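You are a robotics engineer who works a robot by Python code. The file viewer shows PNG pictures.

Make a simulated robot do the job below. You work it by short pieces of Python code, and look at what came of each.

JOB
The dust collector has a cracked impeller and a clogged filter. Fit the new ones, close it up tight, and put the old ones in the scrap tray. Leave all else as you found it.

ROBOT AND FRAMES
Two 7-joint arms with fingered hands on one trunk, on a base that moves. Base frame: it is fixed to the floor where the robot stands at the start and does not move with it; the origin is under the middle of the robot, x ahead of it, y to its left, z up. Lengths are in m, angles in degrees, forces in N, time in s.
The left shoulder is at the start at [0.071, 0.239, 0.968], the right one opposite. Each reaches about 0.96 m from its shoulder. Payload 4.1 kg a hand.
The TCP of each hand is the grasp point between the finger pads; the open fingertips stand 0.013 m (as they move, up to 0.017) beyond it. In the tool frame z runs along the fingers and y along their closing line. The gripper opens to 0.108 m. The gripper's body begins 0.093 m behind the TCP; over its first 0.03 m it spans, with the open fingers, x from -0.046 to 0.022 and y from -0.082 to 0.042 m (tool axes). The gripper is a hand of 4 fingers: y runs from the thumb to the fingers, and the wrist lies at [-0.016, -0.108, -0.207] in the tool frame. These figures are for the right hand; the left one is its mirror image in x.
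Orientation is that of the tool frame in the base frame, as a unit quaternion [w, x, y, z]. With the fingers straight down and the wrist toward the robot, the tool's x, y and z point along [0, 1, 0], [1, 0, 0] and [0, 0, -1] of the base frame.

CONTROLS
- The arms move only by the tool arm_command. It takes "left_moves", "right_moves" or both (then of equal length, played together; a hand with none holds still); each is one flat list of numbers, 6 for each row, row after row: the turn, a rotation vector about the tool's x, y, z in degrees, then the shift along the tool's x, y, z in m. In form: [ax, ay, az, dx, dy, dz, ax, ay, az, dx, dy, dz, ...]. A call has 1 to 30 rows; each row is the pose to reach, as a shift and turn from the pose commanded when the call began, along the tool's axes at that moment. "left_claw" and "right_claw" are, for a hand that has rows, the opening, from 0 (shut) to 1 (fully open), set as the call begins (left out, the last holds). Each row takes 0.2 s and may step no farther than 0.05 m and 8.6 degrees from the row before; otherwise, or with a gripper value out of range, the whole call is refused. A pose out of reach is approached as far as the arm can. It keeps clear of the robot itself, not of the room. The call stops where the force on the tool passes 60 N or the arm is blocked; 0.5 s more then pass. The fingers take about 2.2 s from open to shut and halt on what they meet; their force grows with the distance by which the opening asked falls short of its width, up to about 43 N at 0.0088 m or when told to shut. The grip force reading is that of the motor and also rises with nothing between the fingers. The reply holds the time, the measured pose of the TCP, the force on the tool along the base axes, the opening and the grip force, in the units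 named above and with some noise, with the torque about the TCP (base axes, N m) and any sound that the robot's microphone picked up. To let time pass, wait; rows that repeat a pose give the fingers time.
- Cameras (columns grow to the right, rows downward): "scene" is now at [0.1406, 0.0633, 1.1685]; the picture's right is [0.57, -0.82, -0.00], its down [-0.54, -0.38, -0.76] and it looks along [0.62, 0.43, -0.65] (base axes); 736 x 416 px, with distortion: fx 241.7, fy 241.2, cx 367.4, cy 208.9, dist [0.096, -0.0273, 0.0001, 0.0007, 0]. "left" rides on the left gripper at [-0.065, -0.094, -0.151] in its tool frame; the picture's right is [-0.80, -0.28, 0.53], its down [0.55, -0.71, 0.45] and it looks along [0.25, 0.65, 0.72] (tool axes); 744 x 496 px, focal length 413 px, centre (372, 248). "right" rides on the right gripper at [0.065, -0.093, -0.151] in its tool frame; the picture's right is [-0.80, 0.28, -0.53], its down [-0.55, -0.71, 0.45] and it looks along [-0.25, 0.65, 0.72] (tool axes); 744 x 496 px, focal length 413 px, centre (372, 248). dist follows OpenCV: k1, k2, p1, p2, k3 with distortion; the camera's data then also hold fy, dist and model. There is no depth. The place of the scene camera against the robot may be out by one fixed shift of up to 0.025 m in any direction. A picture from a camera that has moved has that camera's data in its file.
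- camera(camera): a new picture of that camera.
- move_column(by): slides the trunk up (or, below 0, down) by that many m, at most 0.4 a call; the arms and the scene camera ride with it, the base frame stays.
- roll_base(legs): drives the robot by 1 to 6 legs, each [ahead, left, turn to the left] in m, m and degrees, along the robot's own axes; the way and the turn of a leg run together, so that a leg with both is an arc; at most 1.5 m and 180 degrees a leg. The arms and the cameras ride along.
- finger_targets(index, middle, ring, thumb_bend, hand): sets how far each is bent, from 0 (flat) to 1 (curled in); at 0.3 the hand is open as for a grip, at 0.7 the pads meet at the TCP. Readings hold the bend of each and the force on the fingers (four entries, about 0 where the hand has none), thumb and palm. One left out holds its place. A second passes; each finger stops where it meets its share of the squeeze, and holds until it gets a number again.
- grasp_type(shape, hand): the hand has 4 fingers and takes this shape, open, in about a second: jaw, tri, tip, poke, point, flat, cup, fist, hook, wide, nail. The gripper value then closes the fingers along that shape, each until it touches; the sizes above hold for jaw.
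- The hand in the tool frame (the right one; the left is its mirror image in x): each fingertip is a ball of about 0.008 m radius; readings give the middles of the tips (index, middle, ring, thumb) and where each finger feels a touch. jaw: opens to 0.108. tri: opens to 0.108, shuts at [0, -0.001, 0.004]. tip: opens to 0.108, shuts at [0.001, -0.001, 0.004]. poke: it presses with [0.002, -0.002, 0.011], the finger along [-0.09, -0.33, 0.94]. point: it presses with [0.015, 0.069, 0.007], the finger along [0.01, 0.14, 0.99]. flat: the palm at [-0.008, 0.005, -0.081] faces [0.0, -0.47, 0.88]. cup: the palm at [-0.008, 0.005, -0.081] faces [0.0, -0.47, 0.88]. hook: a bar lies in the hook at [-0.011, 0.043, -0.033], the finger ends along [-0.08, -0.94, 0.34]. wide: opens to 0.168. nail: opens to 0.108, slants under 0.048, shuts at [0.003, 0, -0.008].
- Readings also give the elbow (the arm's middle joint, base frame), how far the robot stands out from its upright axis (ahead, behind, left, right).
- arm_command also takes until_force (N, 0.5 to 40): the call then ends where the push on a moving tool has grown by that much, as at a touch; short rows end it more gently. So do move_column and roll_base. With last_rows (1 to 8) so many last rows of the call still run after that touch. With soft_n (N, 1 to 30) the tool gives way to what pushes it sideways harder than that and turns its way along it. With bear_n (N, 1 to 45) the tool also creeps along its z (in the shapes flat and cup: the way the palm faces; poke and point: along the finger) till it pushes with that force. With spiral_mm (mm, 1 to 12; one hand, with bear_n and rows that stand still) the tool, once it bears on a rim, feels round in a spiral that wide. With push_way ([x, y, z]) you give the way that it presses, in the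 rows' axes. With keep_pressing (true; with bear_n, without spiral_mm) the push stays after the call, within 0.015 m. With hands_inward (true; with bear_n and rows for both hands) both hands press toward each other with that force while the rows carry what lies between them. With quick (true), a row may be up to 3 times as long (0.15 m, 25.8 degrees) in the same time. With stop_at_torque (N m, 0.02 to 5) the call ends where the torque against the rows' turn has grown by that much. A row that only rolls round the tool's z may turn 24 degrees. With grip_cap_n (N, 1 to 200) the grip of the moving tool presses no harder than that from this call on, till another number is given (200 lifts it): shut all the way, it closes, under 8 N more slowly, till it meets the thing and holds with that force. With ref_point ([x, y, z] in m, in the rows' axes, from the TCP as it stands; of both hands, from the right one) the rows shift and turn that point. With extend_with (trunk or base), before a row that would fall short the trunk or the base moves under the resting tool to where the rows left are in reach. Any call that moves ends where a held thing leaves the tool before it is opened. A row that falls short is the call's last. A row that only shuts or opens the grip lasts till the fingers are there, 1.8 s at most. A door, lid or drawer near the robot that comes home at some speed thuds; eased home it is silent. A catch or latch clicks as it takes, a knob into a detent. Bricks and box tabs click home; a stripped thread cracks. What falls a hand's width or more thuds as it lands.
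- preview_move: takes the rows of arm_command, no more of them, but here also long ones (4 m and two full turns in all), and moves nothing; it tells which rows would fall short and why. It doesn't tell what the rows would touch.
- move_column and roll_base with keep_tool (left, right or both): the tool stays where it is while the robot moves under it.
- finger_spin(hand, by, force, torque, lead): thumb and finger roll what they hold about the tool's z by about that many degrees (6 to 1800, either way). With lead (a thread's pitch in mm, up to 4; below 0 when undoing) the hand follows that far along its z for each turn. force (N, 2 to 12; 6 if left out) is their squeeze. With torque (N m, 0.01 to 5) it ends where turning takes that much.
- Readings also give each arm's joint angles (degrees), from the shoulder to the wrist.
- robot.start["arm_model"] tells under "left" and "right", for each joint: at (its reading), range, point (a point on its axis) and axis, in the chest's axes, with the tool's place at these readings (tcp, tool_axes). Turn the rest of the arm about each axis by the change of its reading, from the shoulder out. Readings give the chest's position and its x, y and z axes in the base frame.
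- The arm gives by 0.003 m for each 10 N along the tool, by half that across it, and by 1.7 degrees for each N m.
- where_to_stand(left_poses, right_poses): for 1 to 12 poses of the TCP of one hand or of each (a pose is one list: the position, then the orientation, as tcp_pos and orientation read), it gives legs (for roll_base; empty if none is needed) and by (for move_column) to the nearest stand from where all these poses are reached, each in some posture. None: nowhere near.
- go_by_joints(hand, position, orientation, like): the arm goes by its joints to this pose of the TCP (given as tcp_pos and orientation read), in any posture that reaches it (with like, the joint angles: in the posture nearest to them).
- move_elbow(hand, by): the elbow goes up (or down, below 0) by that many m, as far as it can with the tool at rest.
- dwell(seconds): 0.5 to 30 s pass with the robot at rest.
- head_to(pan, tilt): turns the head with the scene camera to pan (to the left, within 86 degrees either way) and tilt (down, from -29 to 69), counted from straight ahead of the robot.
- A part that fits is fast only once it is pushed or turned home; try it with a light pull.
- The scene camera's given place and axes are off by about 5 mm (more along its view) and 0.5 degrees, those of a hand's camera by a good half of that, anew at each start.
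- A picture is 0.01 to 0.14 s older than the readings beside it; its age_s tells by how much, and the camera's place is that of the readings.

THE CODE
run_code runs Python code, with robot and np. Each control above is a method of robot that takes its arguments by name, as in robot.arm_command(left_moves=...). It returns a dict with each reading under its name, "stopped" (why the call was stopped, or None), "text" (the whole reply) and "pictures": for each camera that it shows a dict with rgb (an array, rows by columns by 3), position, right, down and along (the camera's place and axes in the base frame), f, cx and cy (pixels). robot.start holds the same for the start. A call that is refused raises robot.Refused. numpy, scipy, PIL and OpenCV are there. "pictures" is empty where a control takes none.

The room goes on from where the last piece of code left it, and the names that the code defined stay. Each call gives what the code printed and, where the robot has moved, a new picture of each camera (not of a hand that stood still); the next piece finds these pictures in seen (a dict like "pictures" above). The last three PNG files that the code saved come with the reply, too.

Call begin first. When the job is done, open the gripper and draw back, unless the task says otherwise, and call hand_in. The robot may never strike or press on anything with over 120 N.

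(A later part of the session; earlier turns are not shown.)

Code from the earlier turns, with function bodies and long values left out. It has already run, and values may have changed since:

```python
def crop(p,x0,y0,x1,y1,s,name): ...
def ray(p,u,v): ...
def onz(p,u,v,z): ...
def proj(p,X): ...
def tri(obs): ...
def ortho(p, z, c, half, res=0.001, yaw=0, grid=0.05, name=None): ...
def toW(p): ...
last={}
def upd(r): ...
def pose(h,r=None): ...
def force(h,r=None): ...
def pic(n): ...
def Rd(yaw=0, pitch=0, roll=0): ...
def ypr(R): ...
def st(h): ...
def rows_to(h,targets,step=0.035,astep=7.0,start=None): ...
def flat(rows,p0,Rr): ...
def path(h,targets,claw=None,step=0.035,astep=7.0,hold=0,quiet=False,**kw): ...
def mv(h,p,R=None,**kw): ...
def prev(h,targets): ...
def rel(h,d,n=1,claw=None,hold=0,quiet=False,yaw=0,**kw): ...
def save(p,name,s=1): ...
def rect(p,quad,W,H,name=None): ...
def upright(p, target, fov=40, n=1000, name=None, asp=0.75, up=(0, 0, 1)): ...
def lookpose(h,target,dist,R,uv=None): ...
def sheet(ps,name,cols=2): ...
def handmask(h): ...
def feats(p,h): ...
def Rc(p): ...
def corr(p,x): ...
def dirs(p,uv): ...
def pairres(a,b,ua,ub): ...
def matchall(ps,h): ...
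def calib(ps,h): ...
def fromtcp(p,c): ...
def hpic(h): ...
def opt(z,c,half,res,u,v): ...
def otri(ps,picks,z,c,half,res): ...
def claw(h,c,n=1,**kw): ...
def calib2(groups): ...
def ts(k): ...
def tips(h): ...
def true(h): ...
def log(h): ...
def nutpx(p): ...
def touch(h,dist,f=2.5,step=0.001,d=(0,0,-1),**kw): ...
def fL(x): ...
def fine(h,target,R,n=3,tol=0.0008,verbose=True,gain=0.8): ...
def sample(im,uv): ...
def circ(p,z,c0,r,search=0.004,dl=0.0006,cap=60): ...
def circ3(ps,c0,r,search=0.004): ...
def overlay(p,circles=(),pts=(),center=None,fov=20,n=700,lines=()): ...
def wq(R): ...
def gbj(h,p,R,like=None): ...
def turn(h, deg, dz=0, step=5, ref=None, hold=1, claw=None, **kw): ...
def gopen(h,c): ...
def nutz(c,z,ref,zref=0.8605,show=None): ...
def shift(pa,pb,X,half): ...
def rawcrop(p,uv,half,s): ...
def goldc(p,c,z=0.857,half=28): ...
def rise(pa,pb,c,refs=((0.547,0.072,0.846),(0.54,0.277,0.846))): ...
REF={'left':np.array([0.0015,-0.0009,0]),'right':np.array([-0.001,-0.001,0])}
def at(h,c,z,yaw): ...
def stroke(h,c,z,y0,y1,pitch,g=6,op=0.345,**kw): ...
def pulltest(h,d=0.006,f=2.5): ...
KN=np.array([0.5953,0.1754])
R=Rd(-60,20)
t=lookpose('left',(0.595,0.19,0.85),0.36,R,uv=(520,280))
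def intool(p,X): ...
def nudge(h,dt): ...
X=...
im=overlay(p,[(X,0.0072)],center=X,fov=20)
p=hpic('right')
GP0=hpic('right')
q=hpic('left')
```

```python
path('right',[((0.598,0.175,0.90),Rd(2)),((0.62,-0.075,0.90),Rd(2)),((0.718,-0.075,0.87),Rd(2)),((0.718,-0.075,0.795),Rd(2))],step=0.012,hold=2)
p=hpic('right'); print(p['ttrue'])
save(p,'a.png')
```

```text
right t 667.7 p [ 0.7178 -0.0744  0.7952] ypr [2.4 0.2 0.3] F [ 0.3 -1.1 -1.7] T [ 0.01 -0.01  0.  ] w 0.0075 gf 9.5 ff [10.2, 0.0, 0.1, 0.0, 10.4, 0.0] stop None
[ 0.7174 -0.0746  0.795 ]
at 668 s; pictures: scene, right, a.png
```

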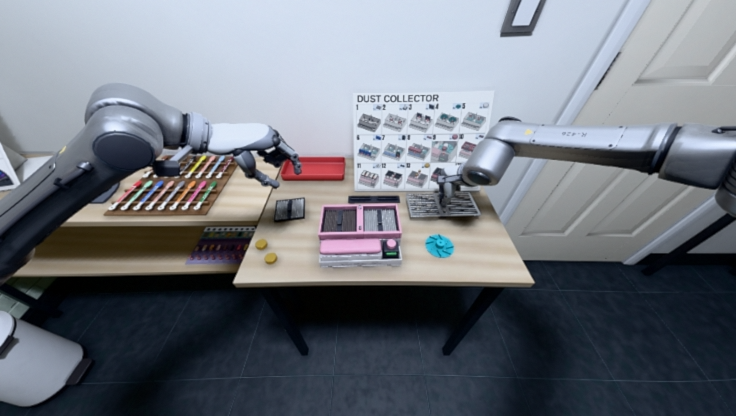

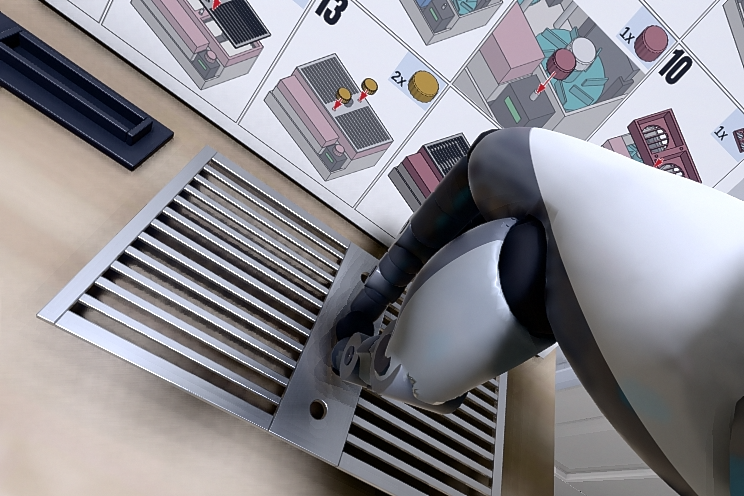

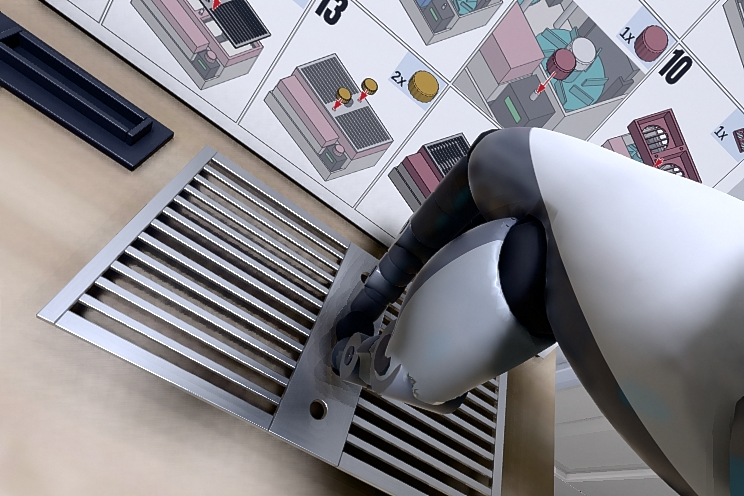

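```python
touch('right',0.026,3.0)
p=hpic('right'); GRT=p['ttrue']; print(GRT)
if GRT[2]<0.782:
    gopen('right',0.24); GP2=hpic('right')
    rel('right',(0,0,0.05),n=6)
    mv('right',(0.66,-0.05,0.93),Rd(2))
    W2=[]
    for y,pt,d in [(25,10,0.27),(20,-18,0.25),(-35,-5,0.26)]:
        R=Rd(y,pt); t=lookpose('right',(0.595,0.175,0.845),d,R)
        mv('right',t,R,hold=3); W2.append(hpic('right'))
    oG=(0.843,(0.595,0.175),(0.07,0.12),0.00035)
    sheet([ortho(p,*oG,grid=0.02) for p in W2],'a.png')
    sheet(W2,'b.png')
```

```text
right t 672.6 p [ 0.7201 -0.0752  0.7765] ypr [2.2 0.2 0.4] F [-0.5 -0.7  1.5] T [0.   0.03 0.03] w 0.0084 gf 10.1 ff [10.4, 0.0, 0.1, 0.0, 10.8, 0.1] stop stopped in row 22 (right hand): the force on the tool changed by as much as was asked; the commanded pose now lies on the row's line, as far along as the tool got
[ 0.7183 -0.0759  0.7771]
right t 675.8 p [ 0.7192 -0.0748  0.8272] ypr [2.2 0.2 0.4] F [-0.1 -0.4 -0.4] T [ 0.02 -0.02 -0.02] w 0.0279 gf 0.0 ff [0.1, 0.0, 0.0, 0.0, 0.0, 0.0] stop None
right t 677.0 p [ 0.6588 -0.0496  0.9293] ypr [ 2.1  0.3 -0.2] F [0.8 0.8 0. ] T [-0.02  0.01 -0.01] w 0.0279 gf 0.0 ff [0.0, 0.0, 0.0, 0.0, 0.0, 0.1] stop None
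right t 679.0 p [0.5909 0.0924 0.9303] ypr [25.   9.6  0.2] F [-0.1  0.3  0.4] T [0.   0.01 0.03] w 0.0279 gf 0.1 ff [0.0, 0.1, 0.0, 0.0, 0.1, 0.0] stop None
right t 681.4 p [0.6273 0.1073 0.9193] ypr [ 19.6 -17.9   0. ] F [-0.2  1.1 -0.3] T [ 0.02 -0.02  0.  ] w 0.0279 gf 0.0 ff [0.0, 0.1, 0.0, 0.0, 0.1, 0.0] stop None
right t 683.9 p [0.5406 0.122  0.9286] ypr [-35.   -4.9   0. ] F [0.3 0.5 0.4] T [-0.01 -0.02 -0.01] w 0.0279 gf 0.1 ff [0.0, 0.0, 0.0, 0.0, 0.0, 0.0] stop None
at 684 s; pictures: scene, right, a.png, b.png
```

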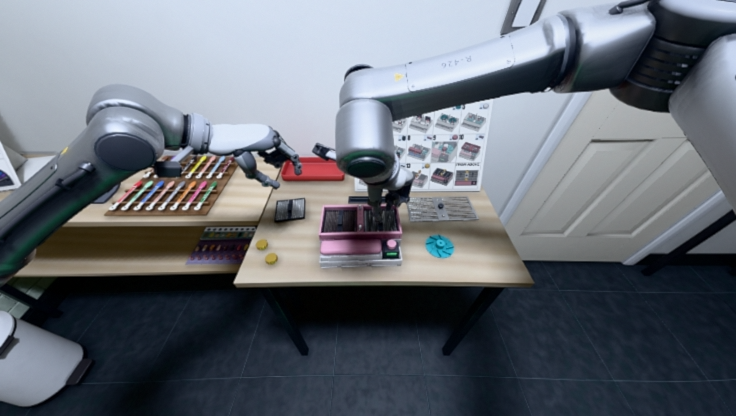

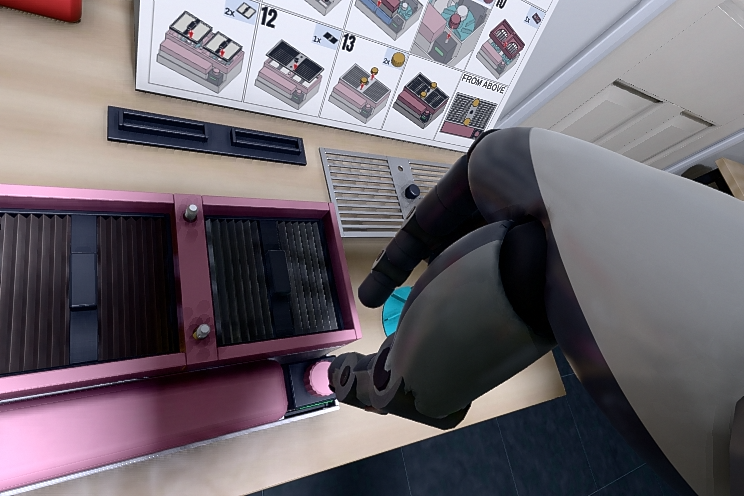

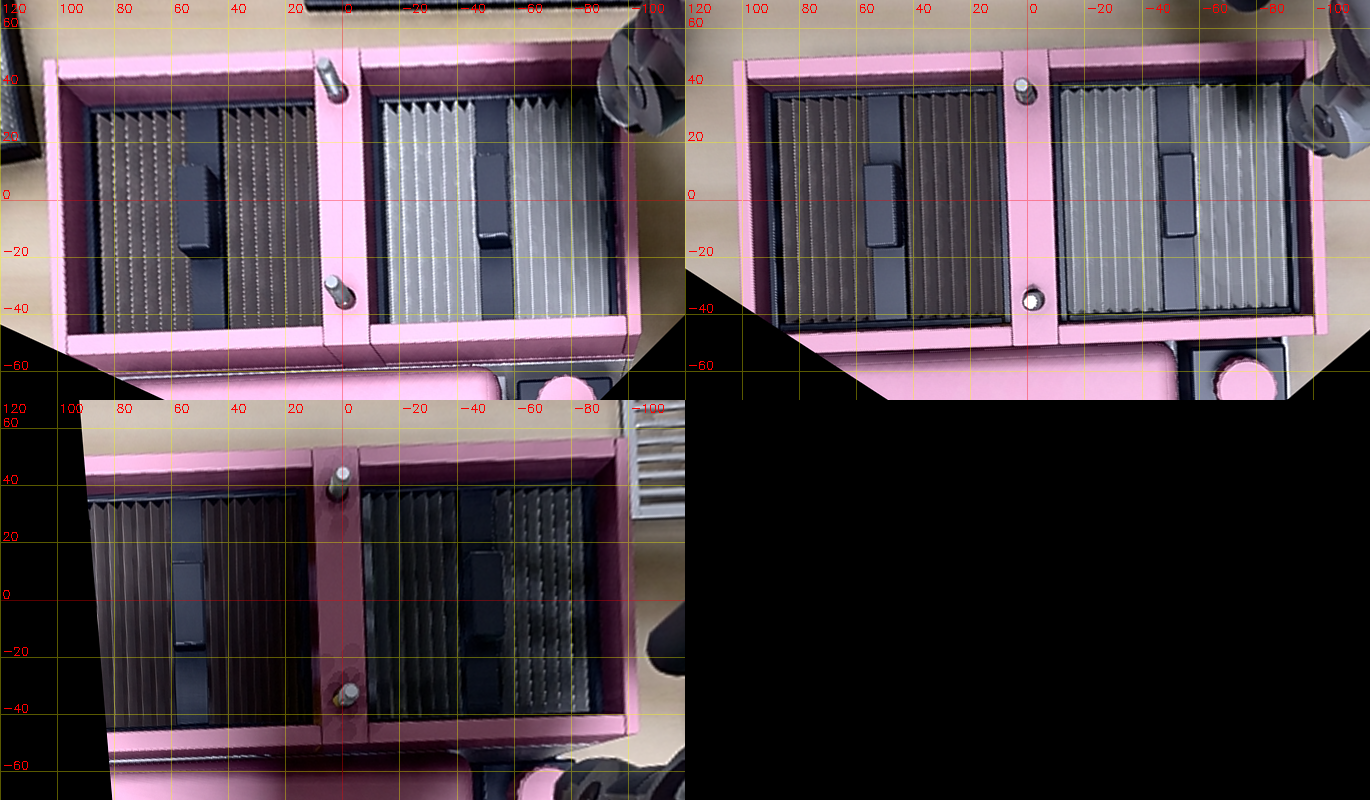

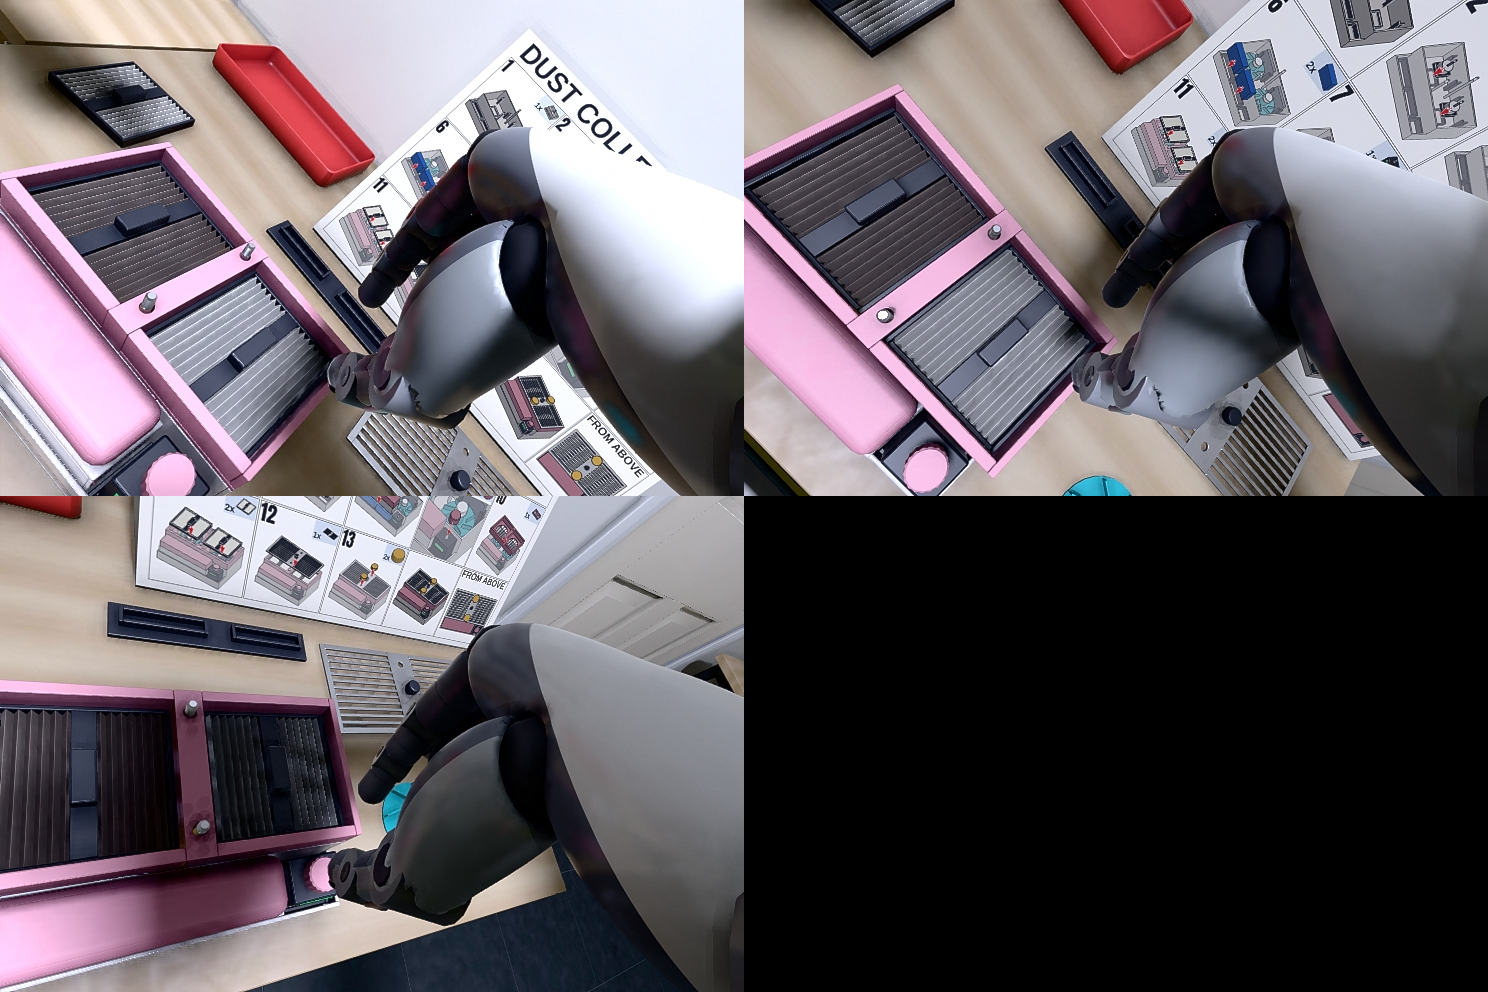

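```python
for n,k in dict(dBL=[(44,60),(49,60),None],dBR=[None,(632,40),(626,37)],dFR=[(641,333),(643,333),(637,332)],
 hFL=[(178,249),(181,247),(176,244)],hBL=[(175,166),(178,165),(171,162)],hFR=[(210,247),(213,246),(206,243)],
 fBL=[(89,107),(81,93),None],barBL=[(186,108),(177,96),(171,97)],rhFL=[(480,236),(482,236),(468,238)],
 sfar=[(325,65),(336,85),(343,73)],snear=[(332,283),(346,301),(351,291)],ribFL=[(323,355),(329,347),(322,346)],ribBR=[(358,48),(363,49),(358,47)]).items():
    print(n,*otri(W2,k,*oG))
ortho(W2[1],0.834,(0.593,0.223),(0.056,0.062),0.00011,grid=0.01,name='a.png');
ortho(W2[0],0.834,(0.593,0.223),(0.056,0.062),0.00011,grid=0.01,name='b.png');
```

```text
dBL [0.6432 0.2779 0.844 ] [0.0007, 0.0007]
dBR [0.6526 0.0735 0.8402] [0.0011, 0.0011]
dFR [0.5486 0.0702 0.8416] [0.0002, 0.0009, 0.0008]
hFL [0.5789 0.2329 0.8416] [0.0006, 0.001, 0.001]
hBL [0.6081 0.2344 0.8411] [0.0004, 0.0013, 0.0011]
hFR [0.5795 0.222  0.8411] [0.0004, 0.0013, 0.0011]
fBL [0.635  0.2711 0.8331] [0.0, 0.0]
barBL [0.6343 0.2355 0.8341] [0.0005, 0.0007, 0.0009]
rhFL [0.5834 0.1274 0.8385] [0.0013, 0.0019, 0.0019]
sfar [0.6322 0.1765 0.855 ] [0.0001, 0.0008, 0.0008]
snear [0.56   0.1737 0.8551] [0.0006, 0.0012, 0.0007]
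ribFL [0.543  0.1816 0.8399] [0.0019, 0.0015, 0.0012]
ribBR [0.648  0.1689 0.8431] [0.0005, 0.0012, 0.0007]
at 684 s; pictures: a.png, b.png
```

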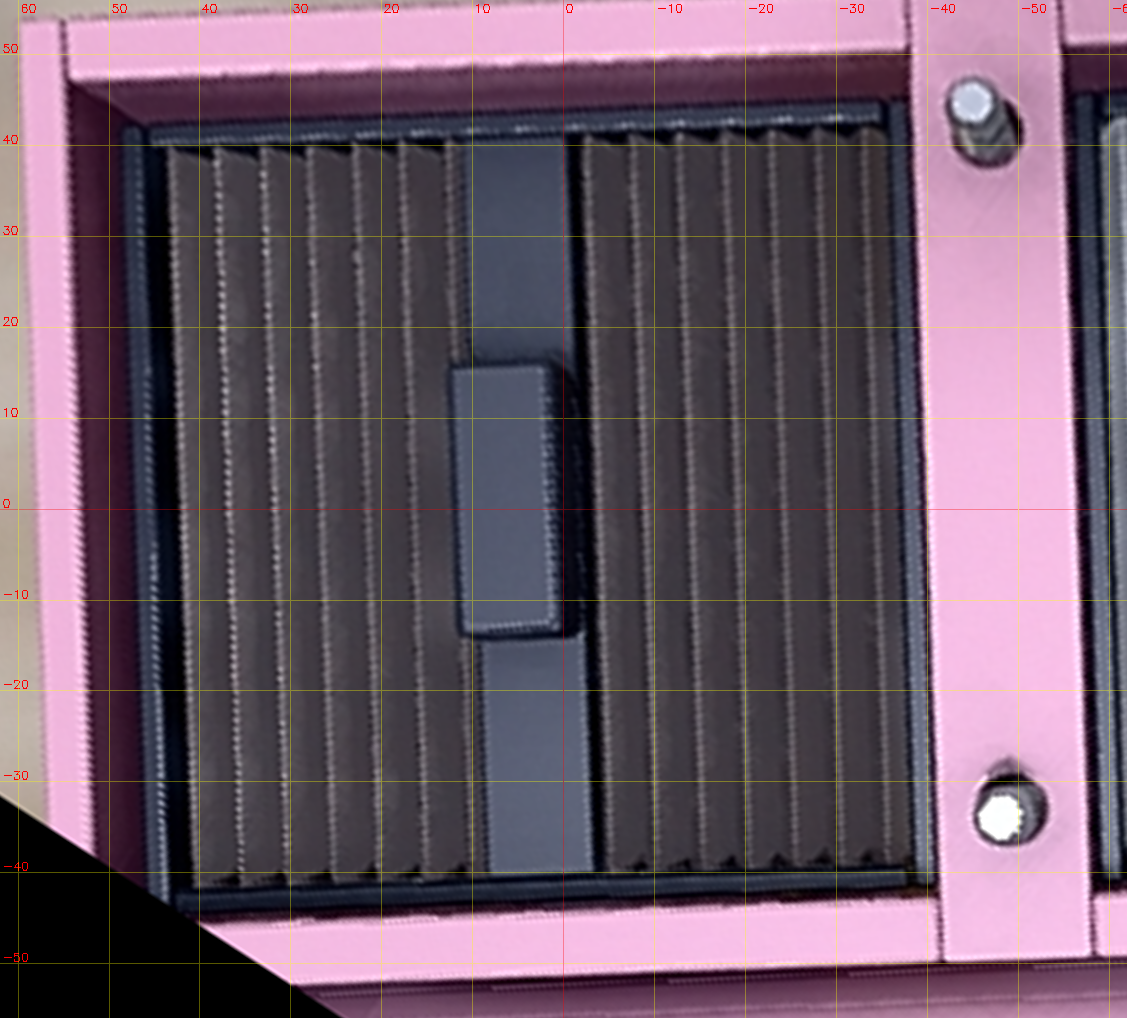

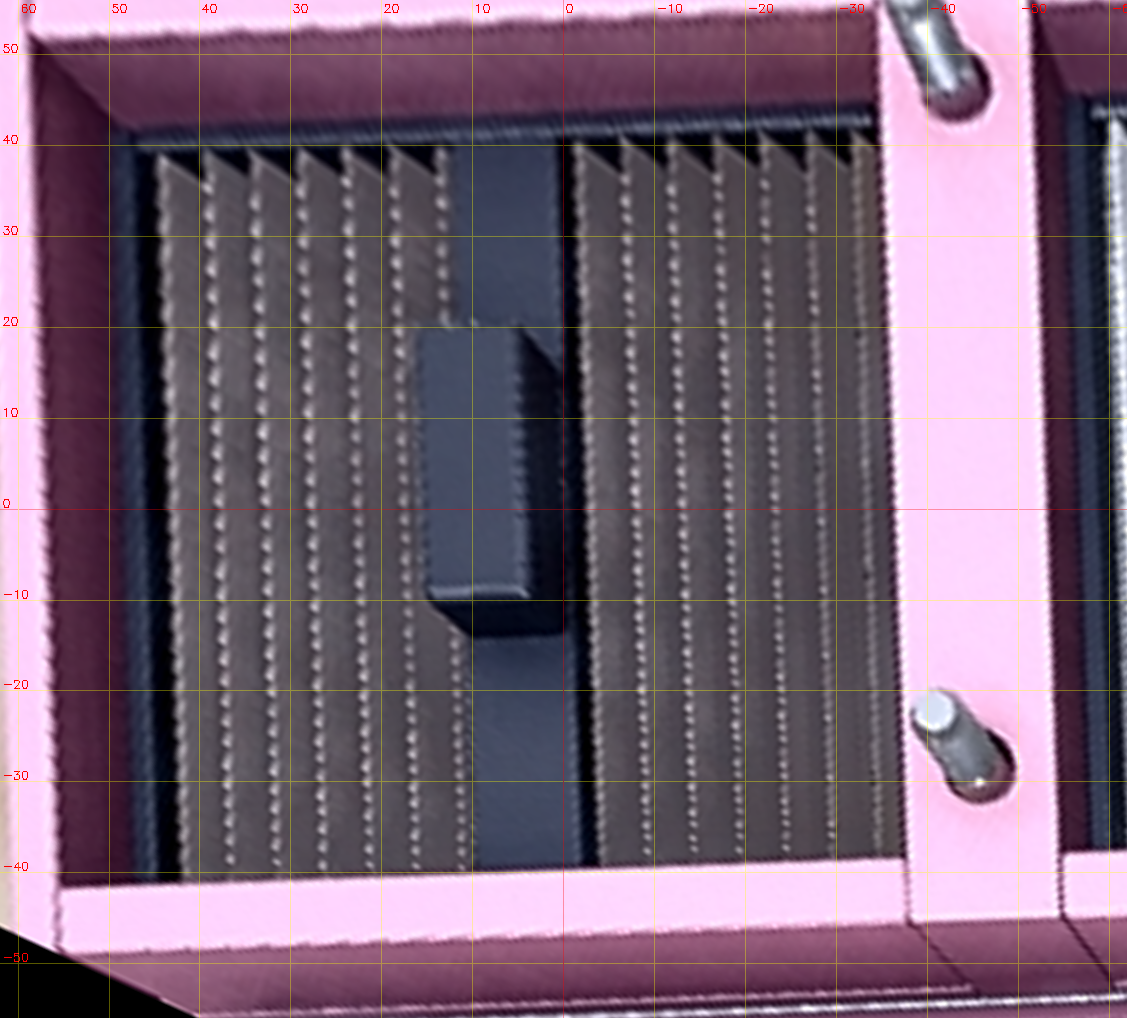

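```python
mv('right',(0.55,0.0,0.98),Rd(10,10))
VT=[]
for tg,y,pt,d in [((0.71,0.39,0.77),-45,-10,0.27),((0.73,0.39,0.77),-5,-5,0.29),((0.90,0.355,0.77),-10,0,0.33),((0.90,0.355,0.77),-45,5,0.36)]:
    R=Rd(y,pt); t=lookpose('left',tg,d,R); print(t)
    mv('left',t,R,hold=3); VT.append(hpic('left'))
sheet(VT,'a.png')
oF=(0.770,(0.705,0.395),(0.07,0.07),0.0002)
sheet([ortho(p,*oF,grid=0.02) for p in VT[:2]],'b.png')
oT=(0.785,(0.91,0.355),(0.09,0.14),0.0004)
sheet([ortho(p,*oT,grid=0.02) for p in VT[2:]],'c.png')
```

```text
right t 685.9 p [ 0.5485 -0.0012  0.9816] ypr [10.2 10.2 -0.1] F [-0.4 -0.   0.6] T [-0.04  0.02  0.  ] w 0.0279 gf 0.0 ff [0.0, 0.0, 0.0, 0.0, 0.0, 0.1] stop None
[0.7584 0.4502 0.8652]
left t 688.2 p [0.7585 0.4517 0.8654] ypr [-45.3 -10.1  -0.1] F [0.6 0.6 0.4] T [-0.03 -0.03  0.01] w 0.0386 gf 0.1 ff [0.0, 0.1, 0.1, 0.0, 0.0, 0.0] stop None
[0.713  0.4693 0.8828]
left t 690.1 p [0.7136 0.4695 0.8834] ypr [-5.  -4.7  0. ] F [-0.7 -0.7  0.6] T [ 0.02 -0.02  0.02] w 0.0386 gf 0.0 ff [0.1, 0.1, 0.1, 0.0, 0.1, 0.1] stop None
[0.8633 0.4417 0.9161]
left t 691.9 p [0.8627 0.4406 0.916 ] ypr [-9.5 -0.1  0.3] F [ 0.3 -0.3  0.5] T [-0.01  0.   -0.02] w 0.0386 gf 0.1 ff [0.0, 0.0, 0.0, 0.0, 0.0, 0.0] stop None
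[0.9006 0.4677 0.9368]
left t 693.5 p [0.8947 0.4614 0.9306] ypr [-35.1   3.5  -0.5] F [ 1.1 -0.6 -1. ] T [-0.   -0.01 -0.04] w 0.0386 gf 0.0 ff [0.1, 0.0, 0.1, 0.0, 0.1, 0.0] stop None
at 694 s; pictures: scene, right, left, a.png, b.png, c.png
```

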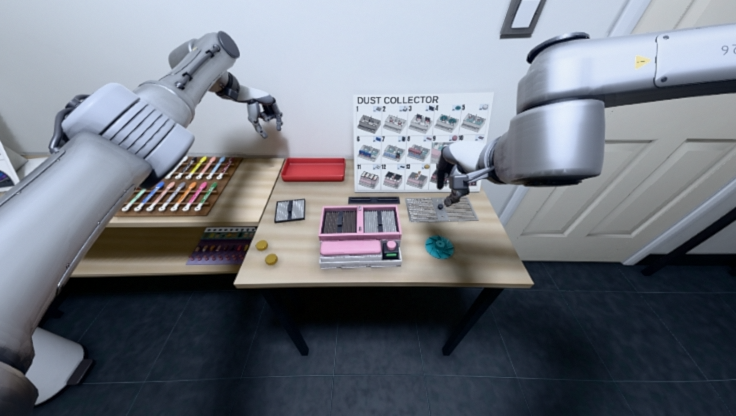

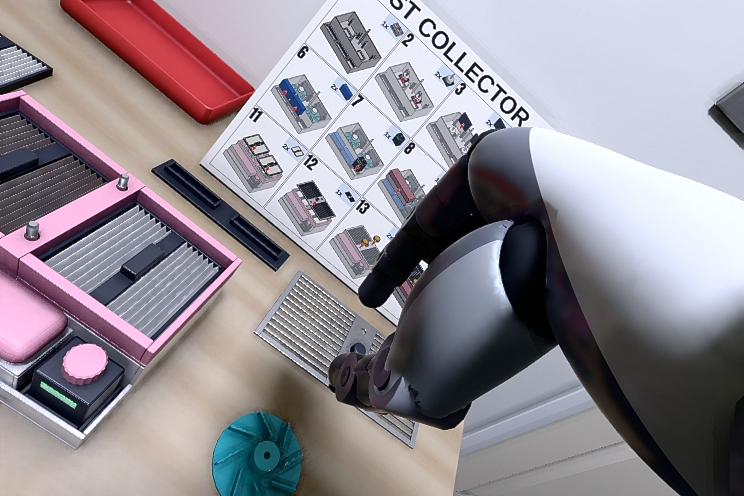

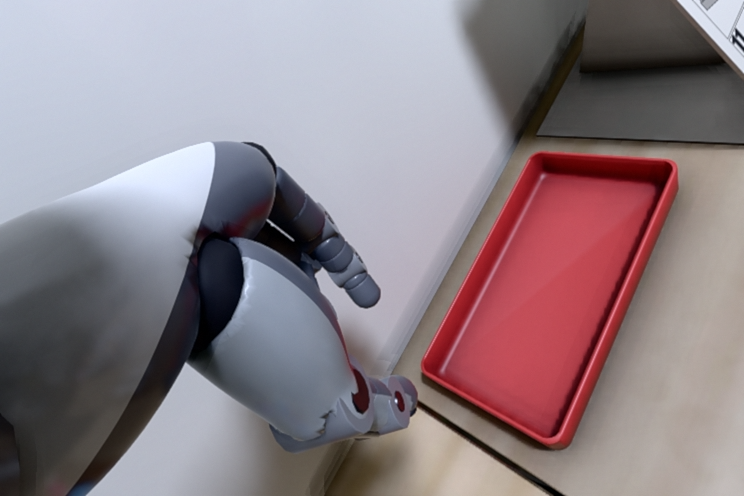

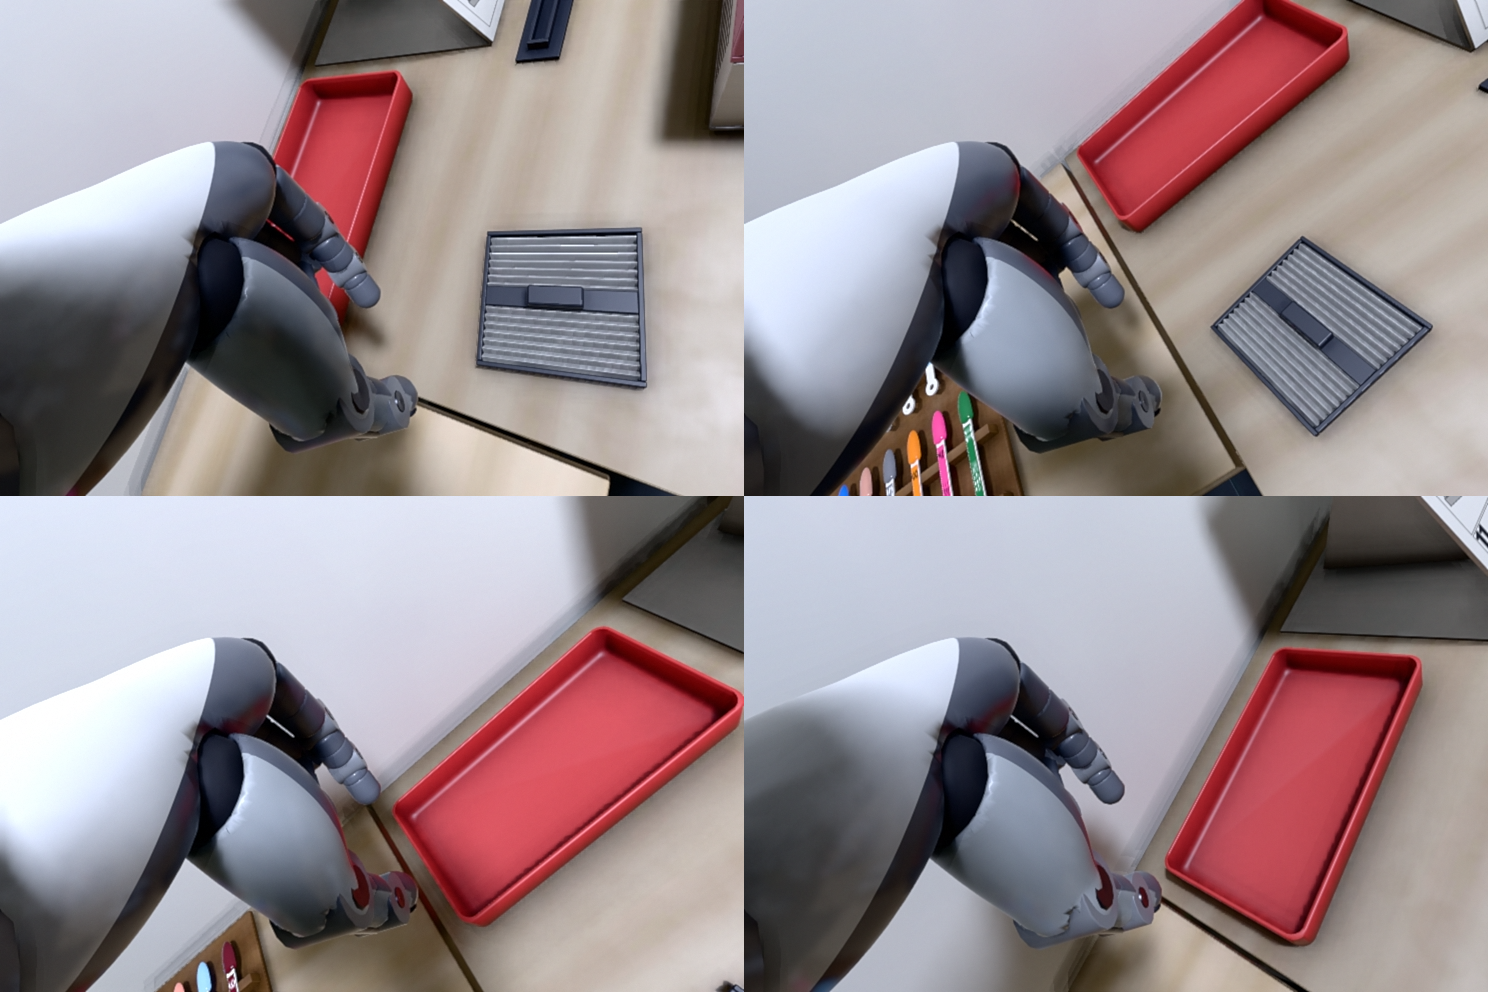

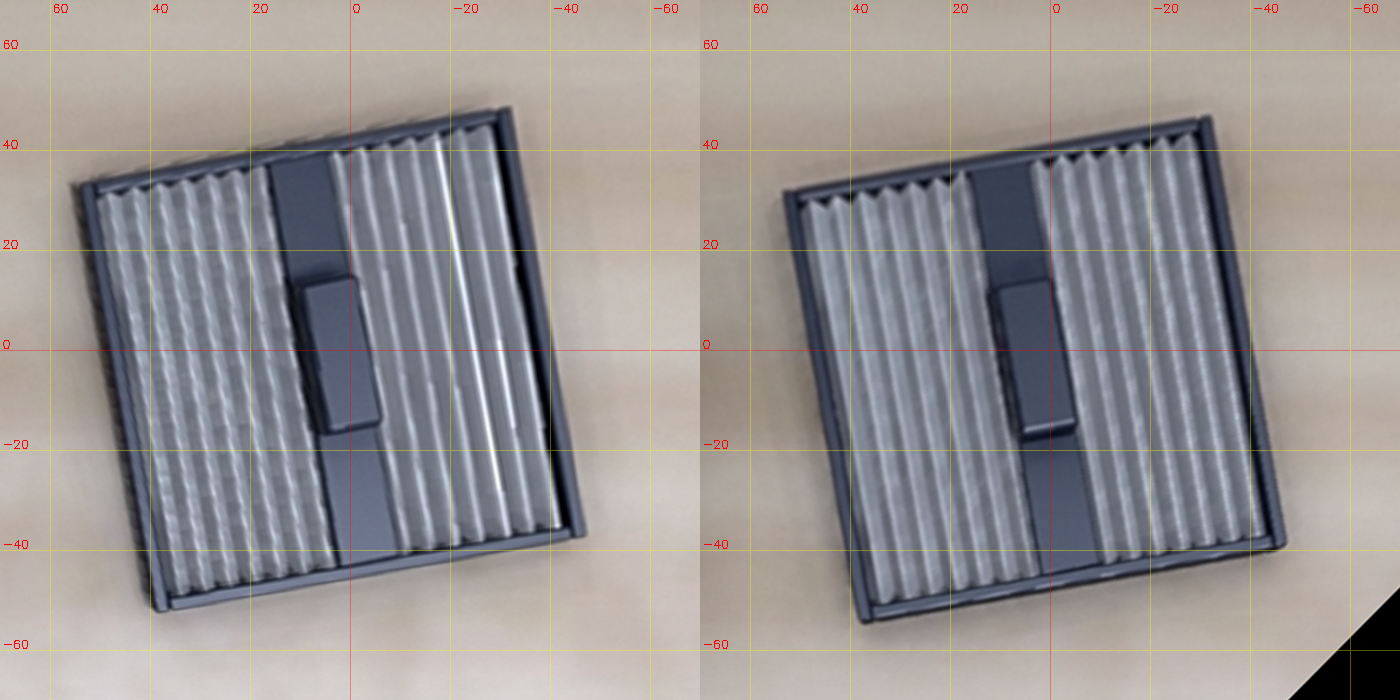

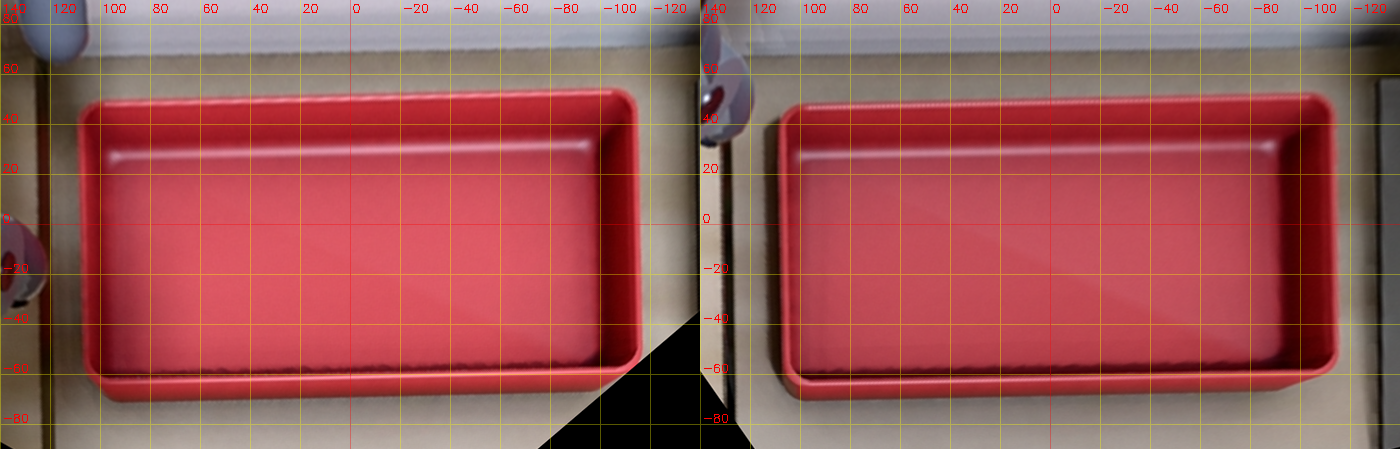

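```python
mv('left',(0.75,0.40,0.95),Rd(-20))
prev('left',[((0.85,0.405,0.9),Rd(1)),((0.905,0.405,0.85),Rd(1)),((0.905,0.405,0.772),Rd(1)),((0.905,0.295,0.85),Rd(1)),((0.905,0.295,0.78),Rd(1))])
upd(robot.grasp_type(shape='nail',hand='left'))
OF=np.array([0.5937,0.2273])
mv('left',np.r_[OF,0.92],Rd(-88),claw=0.2)
gopen('left',0.2); claw('left',0.2); print(last['left_fingertips'],last['left_grip_width'],last['left_joint angles'])
REF['left']=np.array([-0.0015,0,0])
R=Rd(20,30); t=lookpose('right',(0.594,0.22,0.84),0.36,R,uv=(230,300)); print(t)
mv('right',t,R)
p=fine('left',*at('left',OF,0.855,-88))
q=hpic('right')
sheet([upright(p,np.r_[OF,0.84],40,700),upright(q,np.r_[OF,0.845],22,700)],'a.png')
```

```text
left t 695.3 p [0.7453 0.3977 0.9485] ypr [-20.    0.2  -0.1] F [-1.5 -0.3  0.1] T [ 0.01 -0.    0.01] w 0.0386 gf 0.0 ff [0.1, 0.0, 0.0, 0.0, 0.1, 0.0] stop None
every row is in reach
left fingertips at the last pose, as now bent (base frame): [[0.734, 0.645, 0.777], [0.702, 0.64, 0.832], [0.692, 0.656, 0.841], [0.684, 0.625, 0.778]]
left t 699.1 p [0.594  0.2275 0.9233] ypr [-88.1  -0.1  -0.1] F [-0.7 -0.1 -0.8] T [ 0.03  0.01 -0.04] w 0.0204 gf 0.1 ff [0.0, 0.0, 0.1, 0.1, 0.0, 0.0] stop None
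[[-0.003, 0.0183, -0.0069], [0.0087, -0.0044, -0.0511], [0.0264, -0.0077, -0.0591], [-0.0002, -0.0193, -0.0089]] 0.0204 [54.6, 42.7, -38.2, 110.7, 87.7, -79.7, -20.3]
[0.4778 0.1252 0.9572]
right t 701.0 p [0.4967 0.0926 0.963 ] ypr [17.7 24.7  0.6] F [-0.5  0.   0.4] T [-0.01 -0.02  0.  ] w 0.0279 gf 0.1 ff [0.0, 0.0, 0.1, 0.0, 0.0, 0.1] stop None
left true [0.5937 0.2265 0.8576] err mm [ 1.5  0.9 -2.6] ypr [-88.1  -0.   -0.1] F [-0.3  0.   0.5] it 3
at 703 s; pictures: scene, right, left, a.png
```

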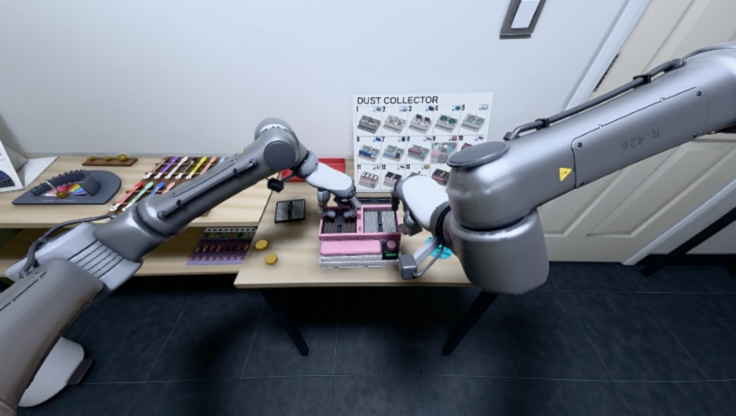

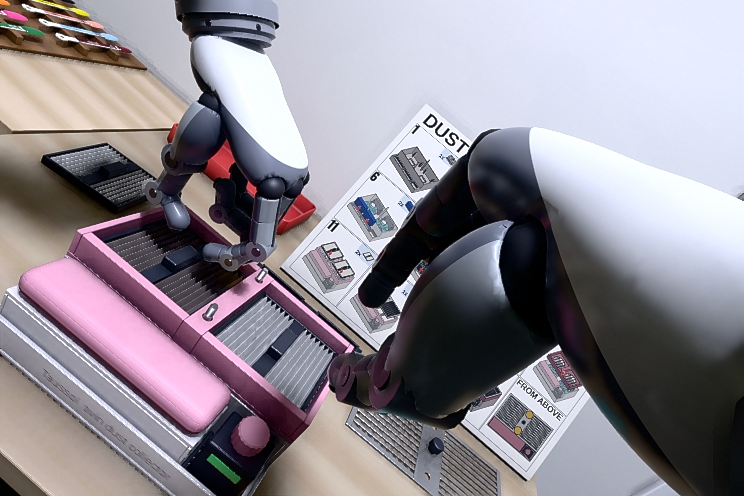

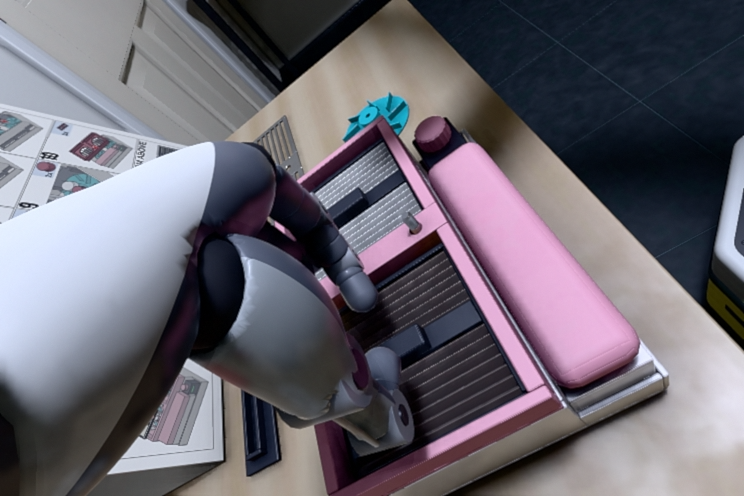

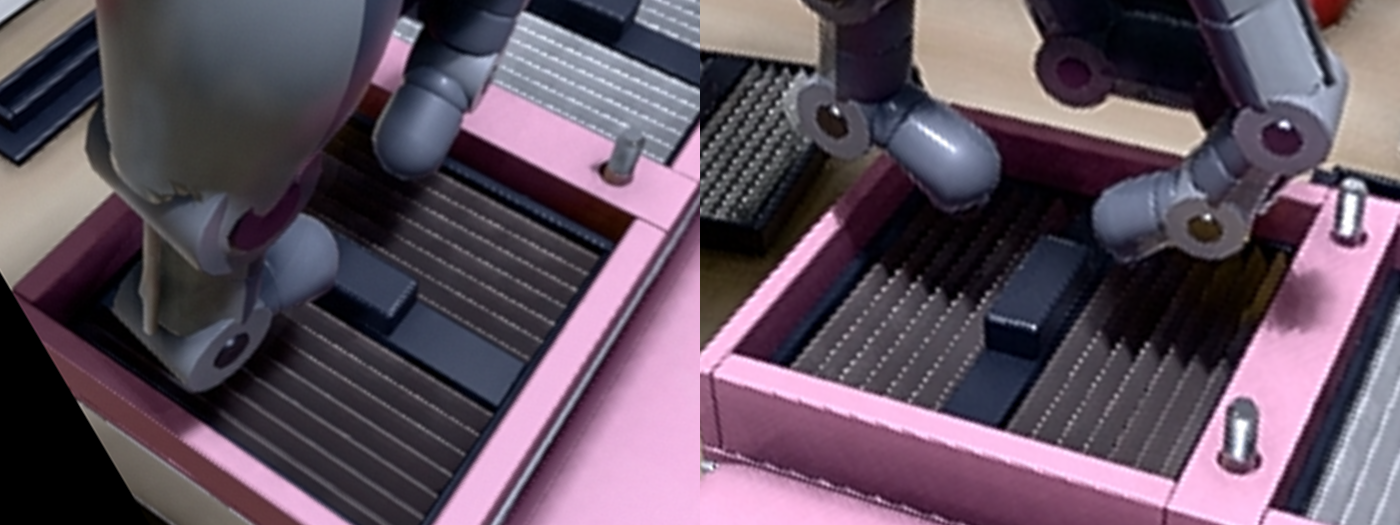

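```python
fine('left',*at('left',OF,0.846,-88),n=1)
touch('left',0.018,2.5)
p=hpic('left'); print(p['ttrue'],last.get('left_touch'),last['left_fingertips'])
q=hpic('right')
sheet([upright(p,np.r_[OF,0.84],40,700),upright(q,np.r_[OF,0.845],22,700)],'a.png')
```

```text
left true [0.5957 0.2278 0.8431] err mm [-0.5 -0.5  2.9] ypr [-88.1   0.   -0.2] F [-0.5  0.  -0.7] it 1
left t 707.1 p [0.5977 0.2274 0.8349] ypr [-88.1  -0.1  -0.1] F [0.6 0.1 0.9] T [-0.01 -0.02 -0.01] w 0.0217 gf 0.1 ff [0.2, 0.0, 0.1, 0.0, 0.1, 0.0] stop stopped in row 13 (left hand): the force on the tool changed by as much as was asked; the commanded pose now lies on the row's line, as far along as the tool got
[0.5959 0.2275 0.8329] [[-0.0002, 0.0134, 0.0049], None, None, [0.0008, -0.0147, 0.0034]] [[-0.0024, 0.0189, -0.0065], [0.0087, -0.0044, -0.0511], [0.0264, -0.0077, -0.0591], [-0.0002, -0.0193, -0.0089]]
at 707 s; pictures: scene, left, a.png
```

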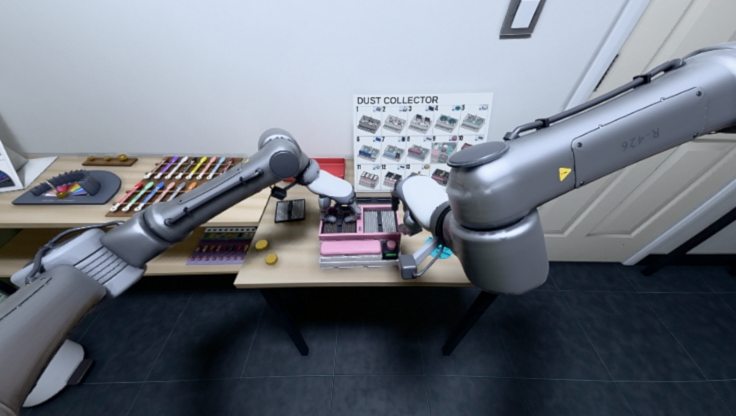

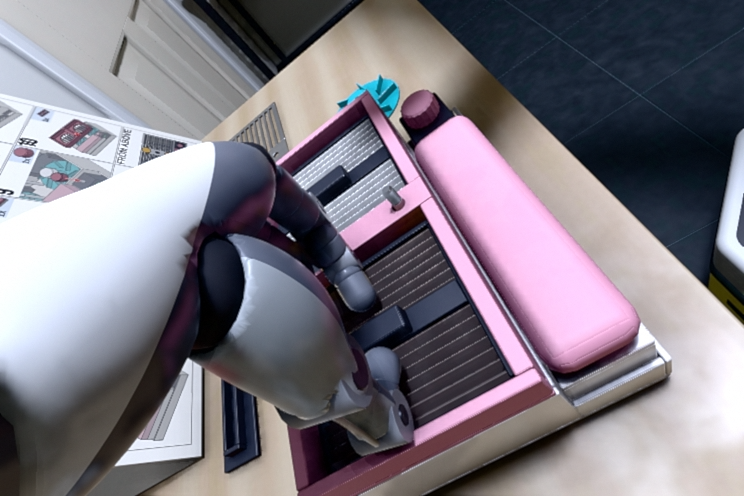

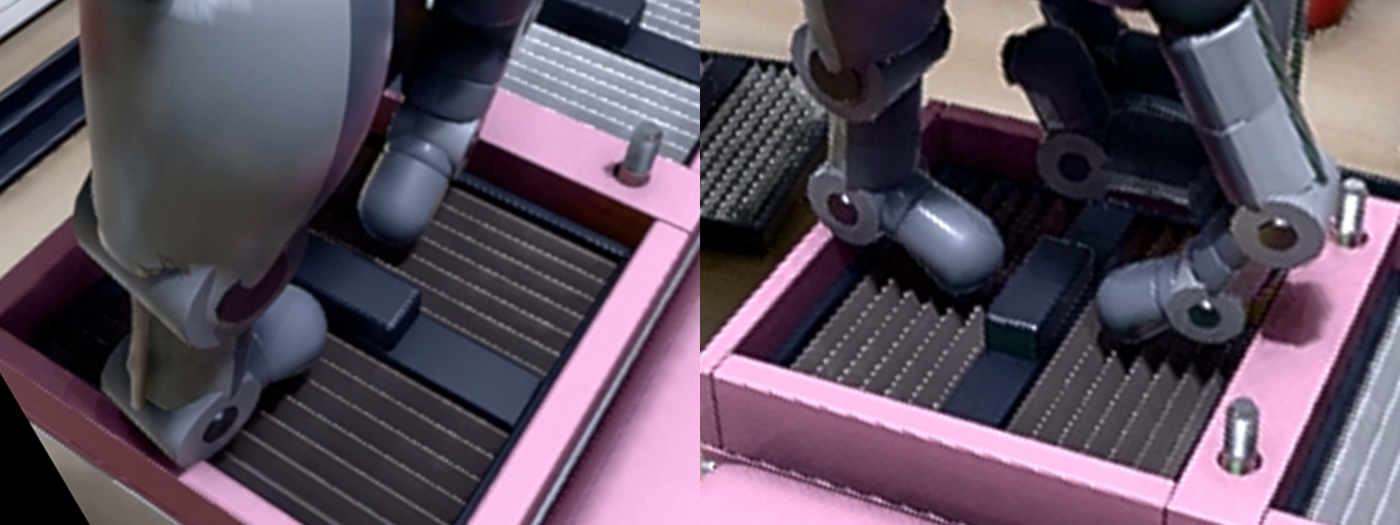

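```python
r=claw('left',0.0,n=4,grip_cap_n=7,bear_n=3); st('left')
r=claw('left',0.0,n=2); st('left'); print(last.get('left_touch'),last['left_fingertips'])
FP0=hpic('left'); print(FP0['ttrue'])
r=rel('left',(0,0,0.024),n=12,until_force=8)
FP1=hpic('left'); q=hpic('right'); print(last.get('left_touch'),last['left_fingertips'])
sheet([upright(FP1,np.r_[OF,0.85],50,700),upright(q,np.r_[OF,0.85],25,700)],'a.png')
```

```text
left t 709.6 p [0.5961 0.2288 0.8338] ypr [-88.1  -0.   -0.1] F [0.1 1.8 2.2] T [ 0.    0.03 -0.01] w 0.0084 gf 7.4 ff [7.7, 0.0, 0.0, 0.0, 6.7, 0.0] stop None
left t 710.1 p [0.596  0.2288 0.8338] ypr [-88.1  -0.1  -0.1] F [0.2 0.2 2.9] T [0.01 0.02 0.  ] w 0.0084 gf 6.8 ff [7.7, 0.0, 0.0, 0.0, 6.7, 0.0] stop None
[[-0.0037, 0.0068, -0.0062], None, None, [-0.0018, -0.0047, -0.0088]] [[-0.0031, 0.0122, -0.0077], [0.0091, -0.0032, -0.0639], [0.0267, -0.004, -0.0711], [-0.0023, -0.0115, -0.0081]]
[0.5944 0.2275 0.8336]
left t 713.0 p [0.5963 0.2284 0.8569] ypr [-88.1  -0.1  -0.1] F [-0.5 -0.7  0. ] T [ 0.01  0.02 -0.01] w 0.0078 gf 7.4 ff [5.9, 0.0, 0.0, 0.0, 5.8, 0.0] stop None
[[-0.0031, 0.0072, -0.0085], None, None, [-0.0025, -0.005, -0.0073]] [[-0.0031, 0.0122, -0.0077], [0.0091, -0.0032, -0.0639], [0.0267, -0.004, -0.0711], [-0.0023, -0.0115, -0.0081]]
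at 713 s; pictures: scene, left, a.png
```

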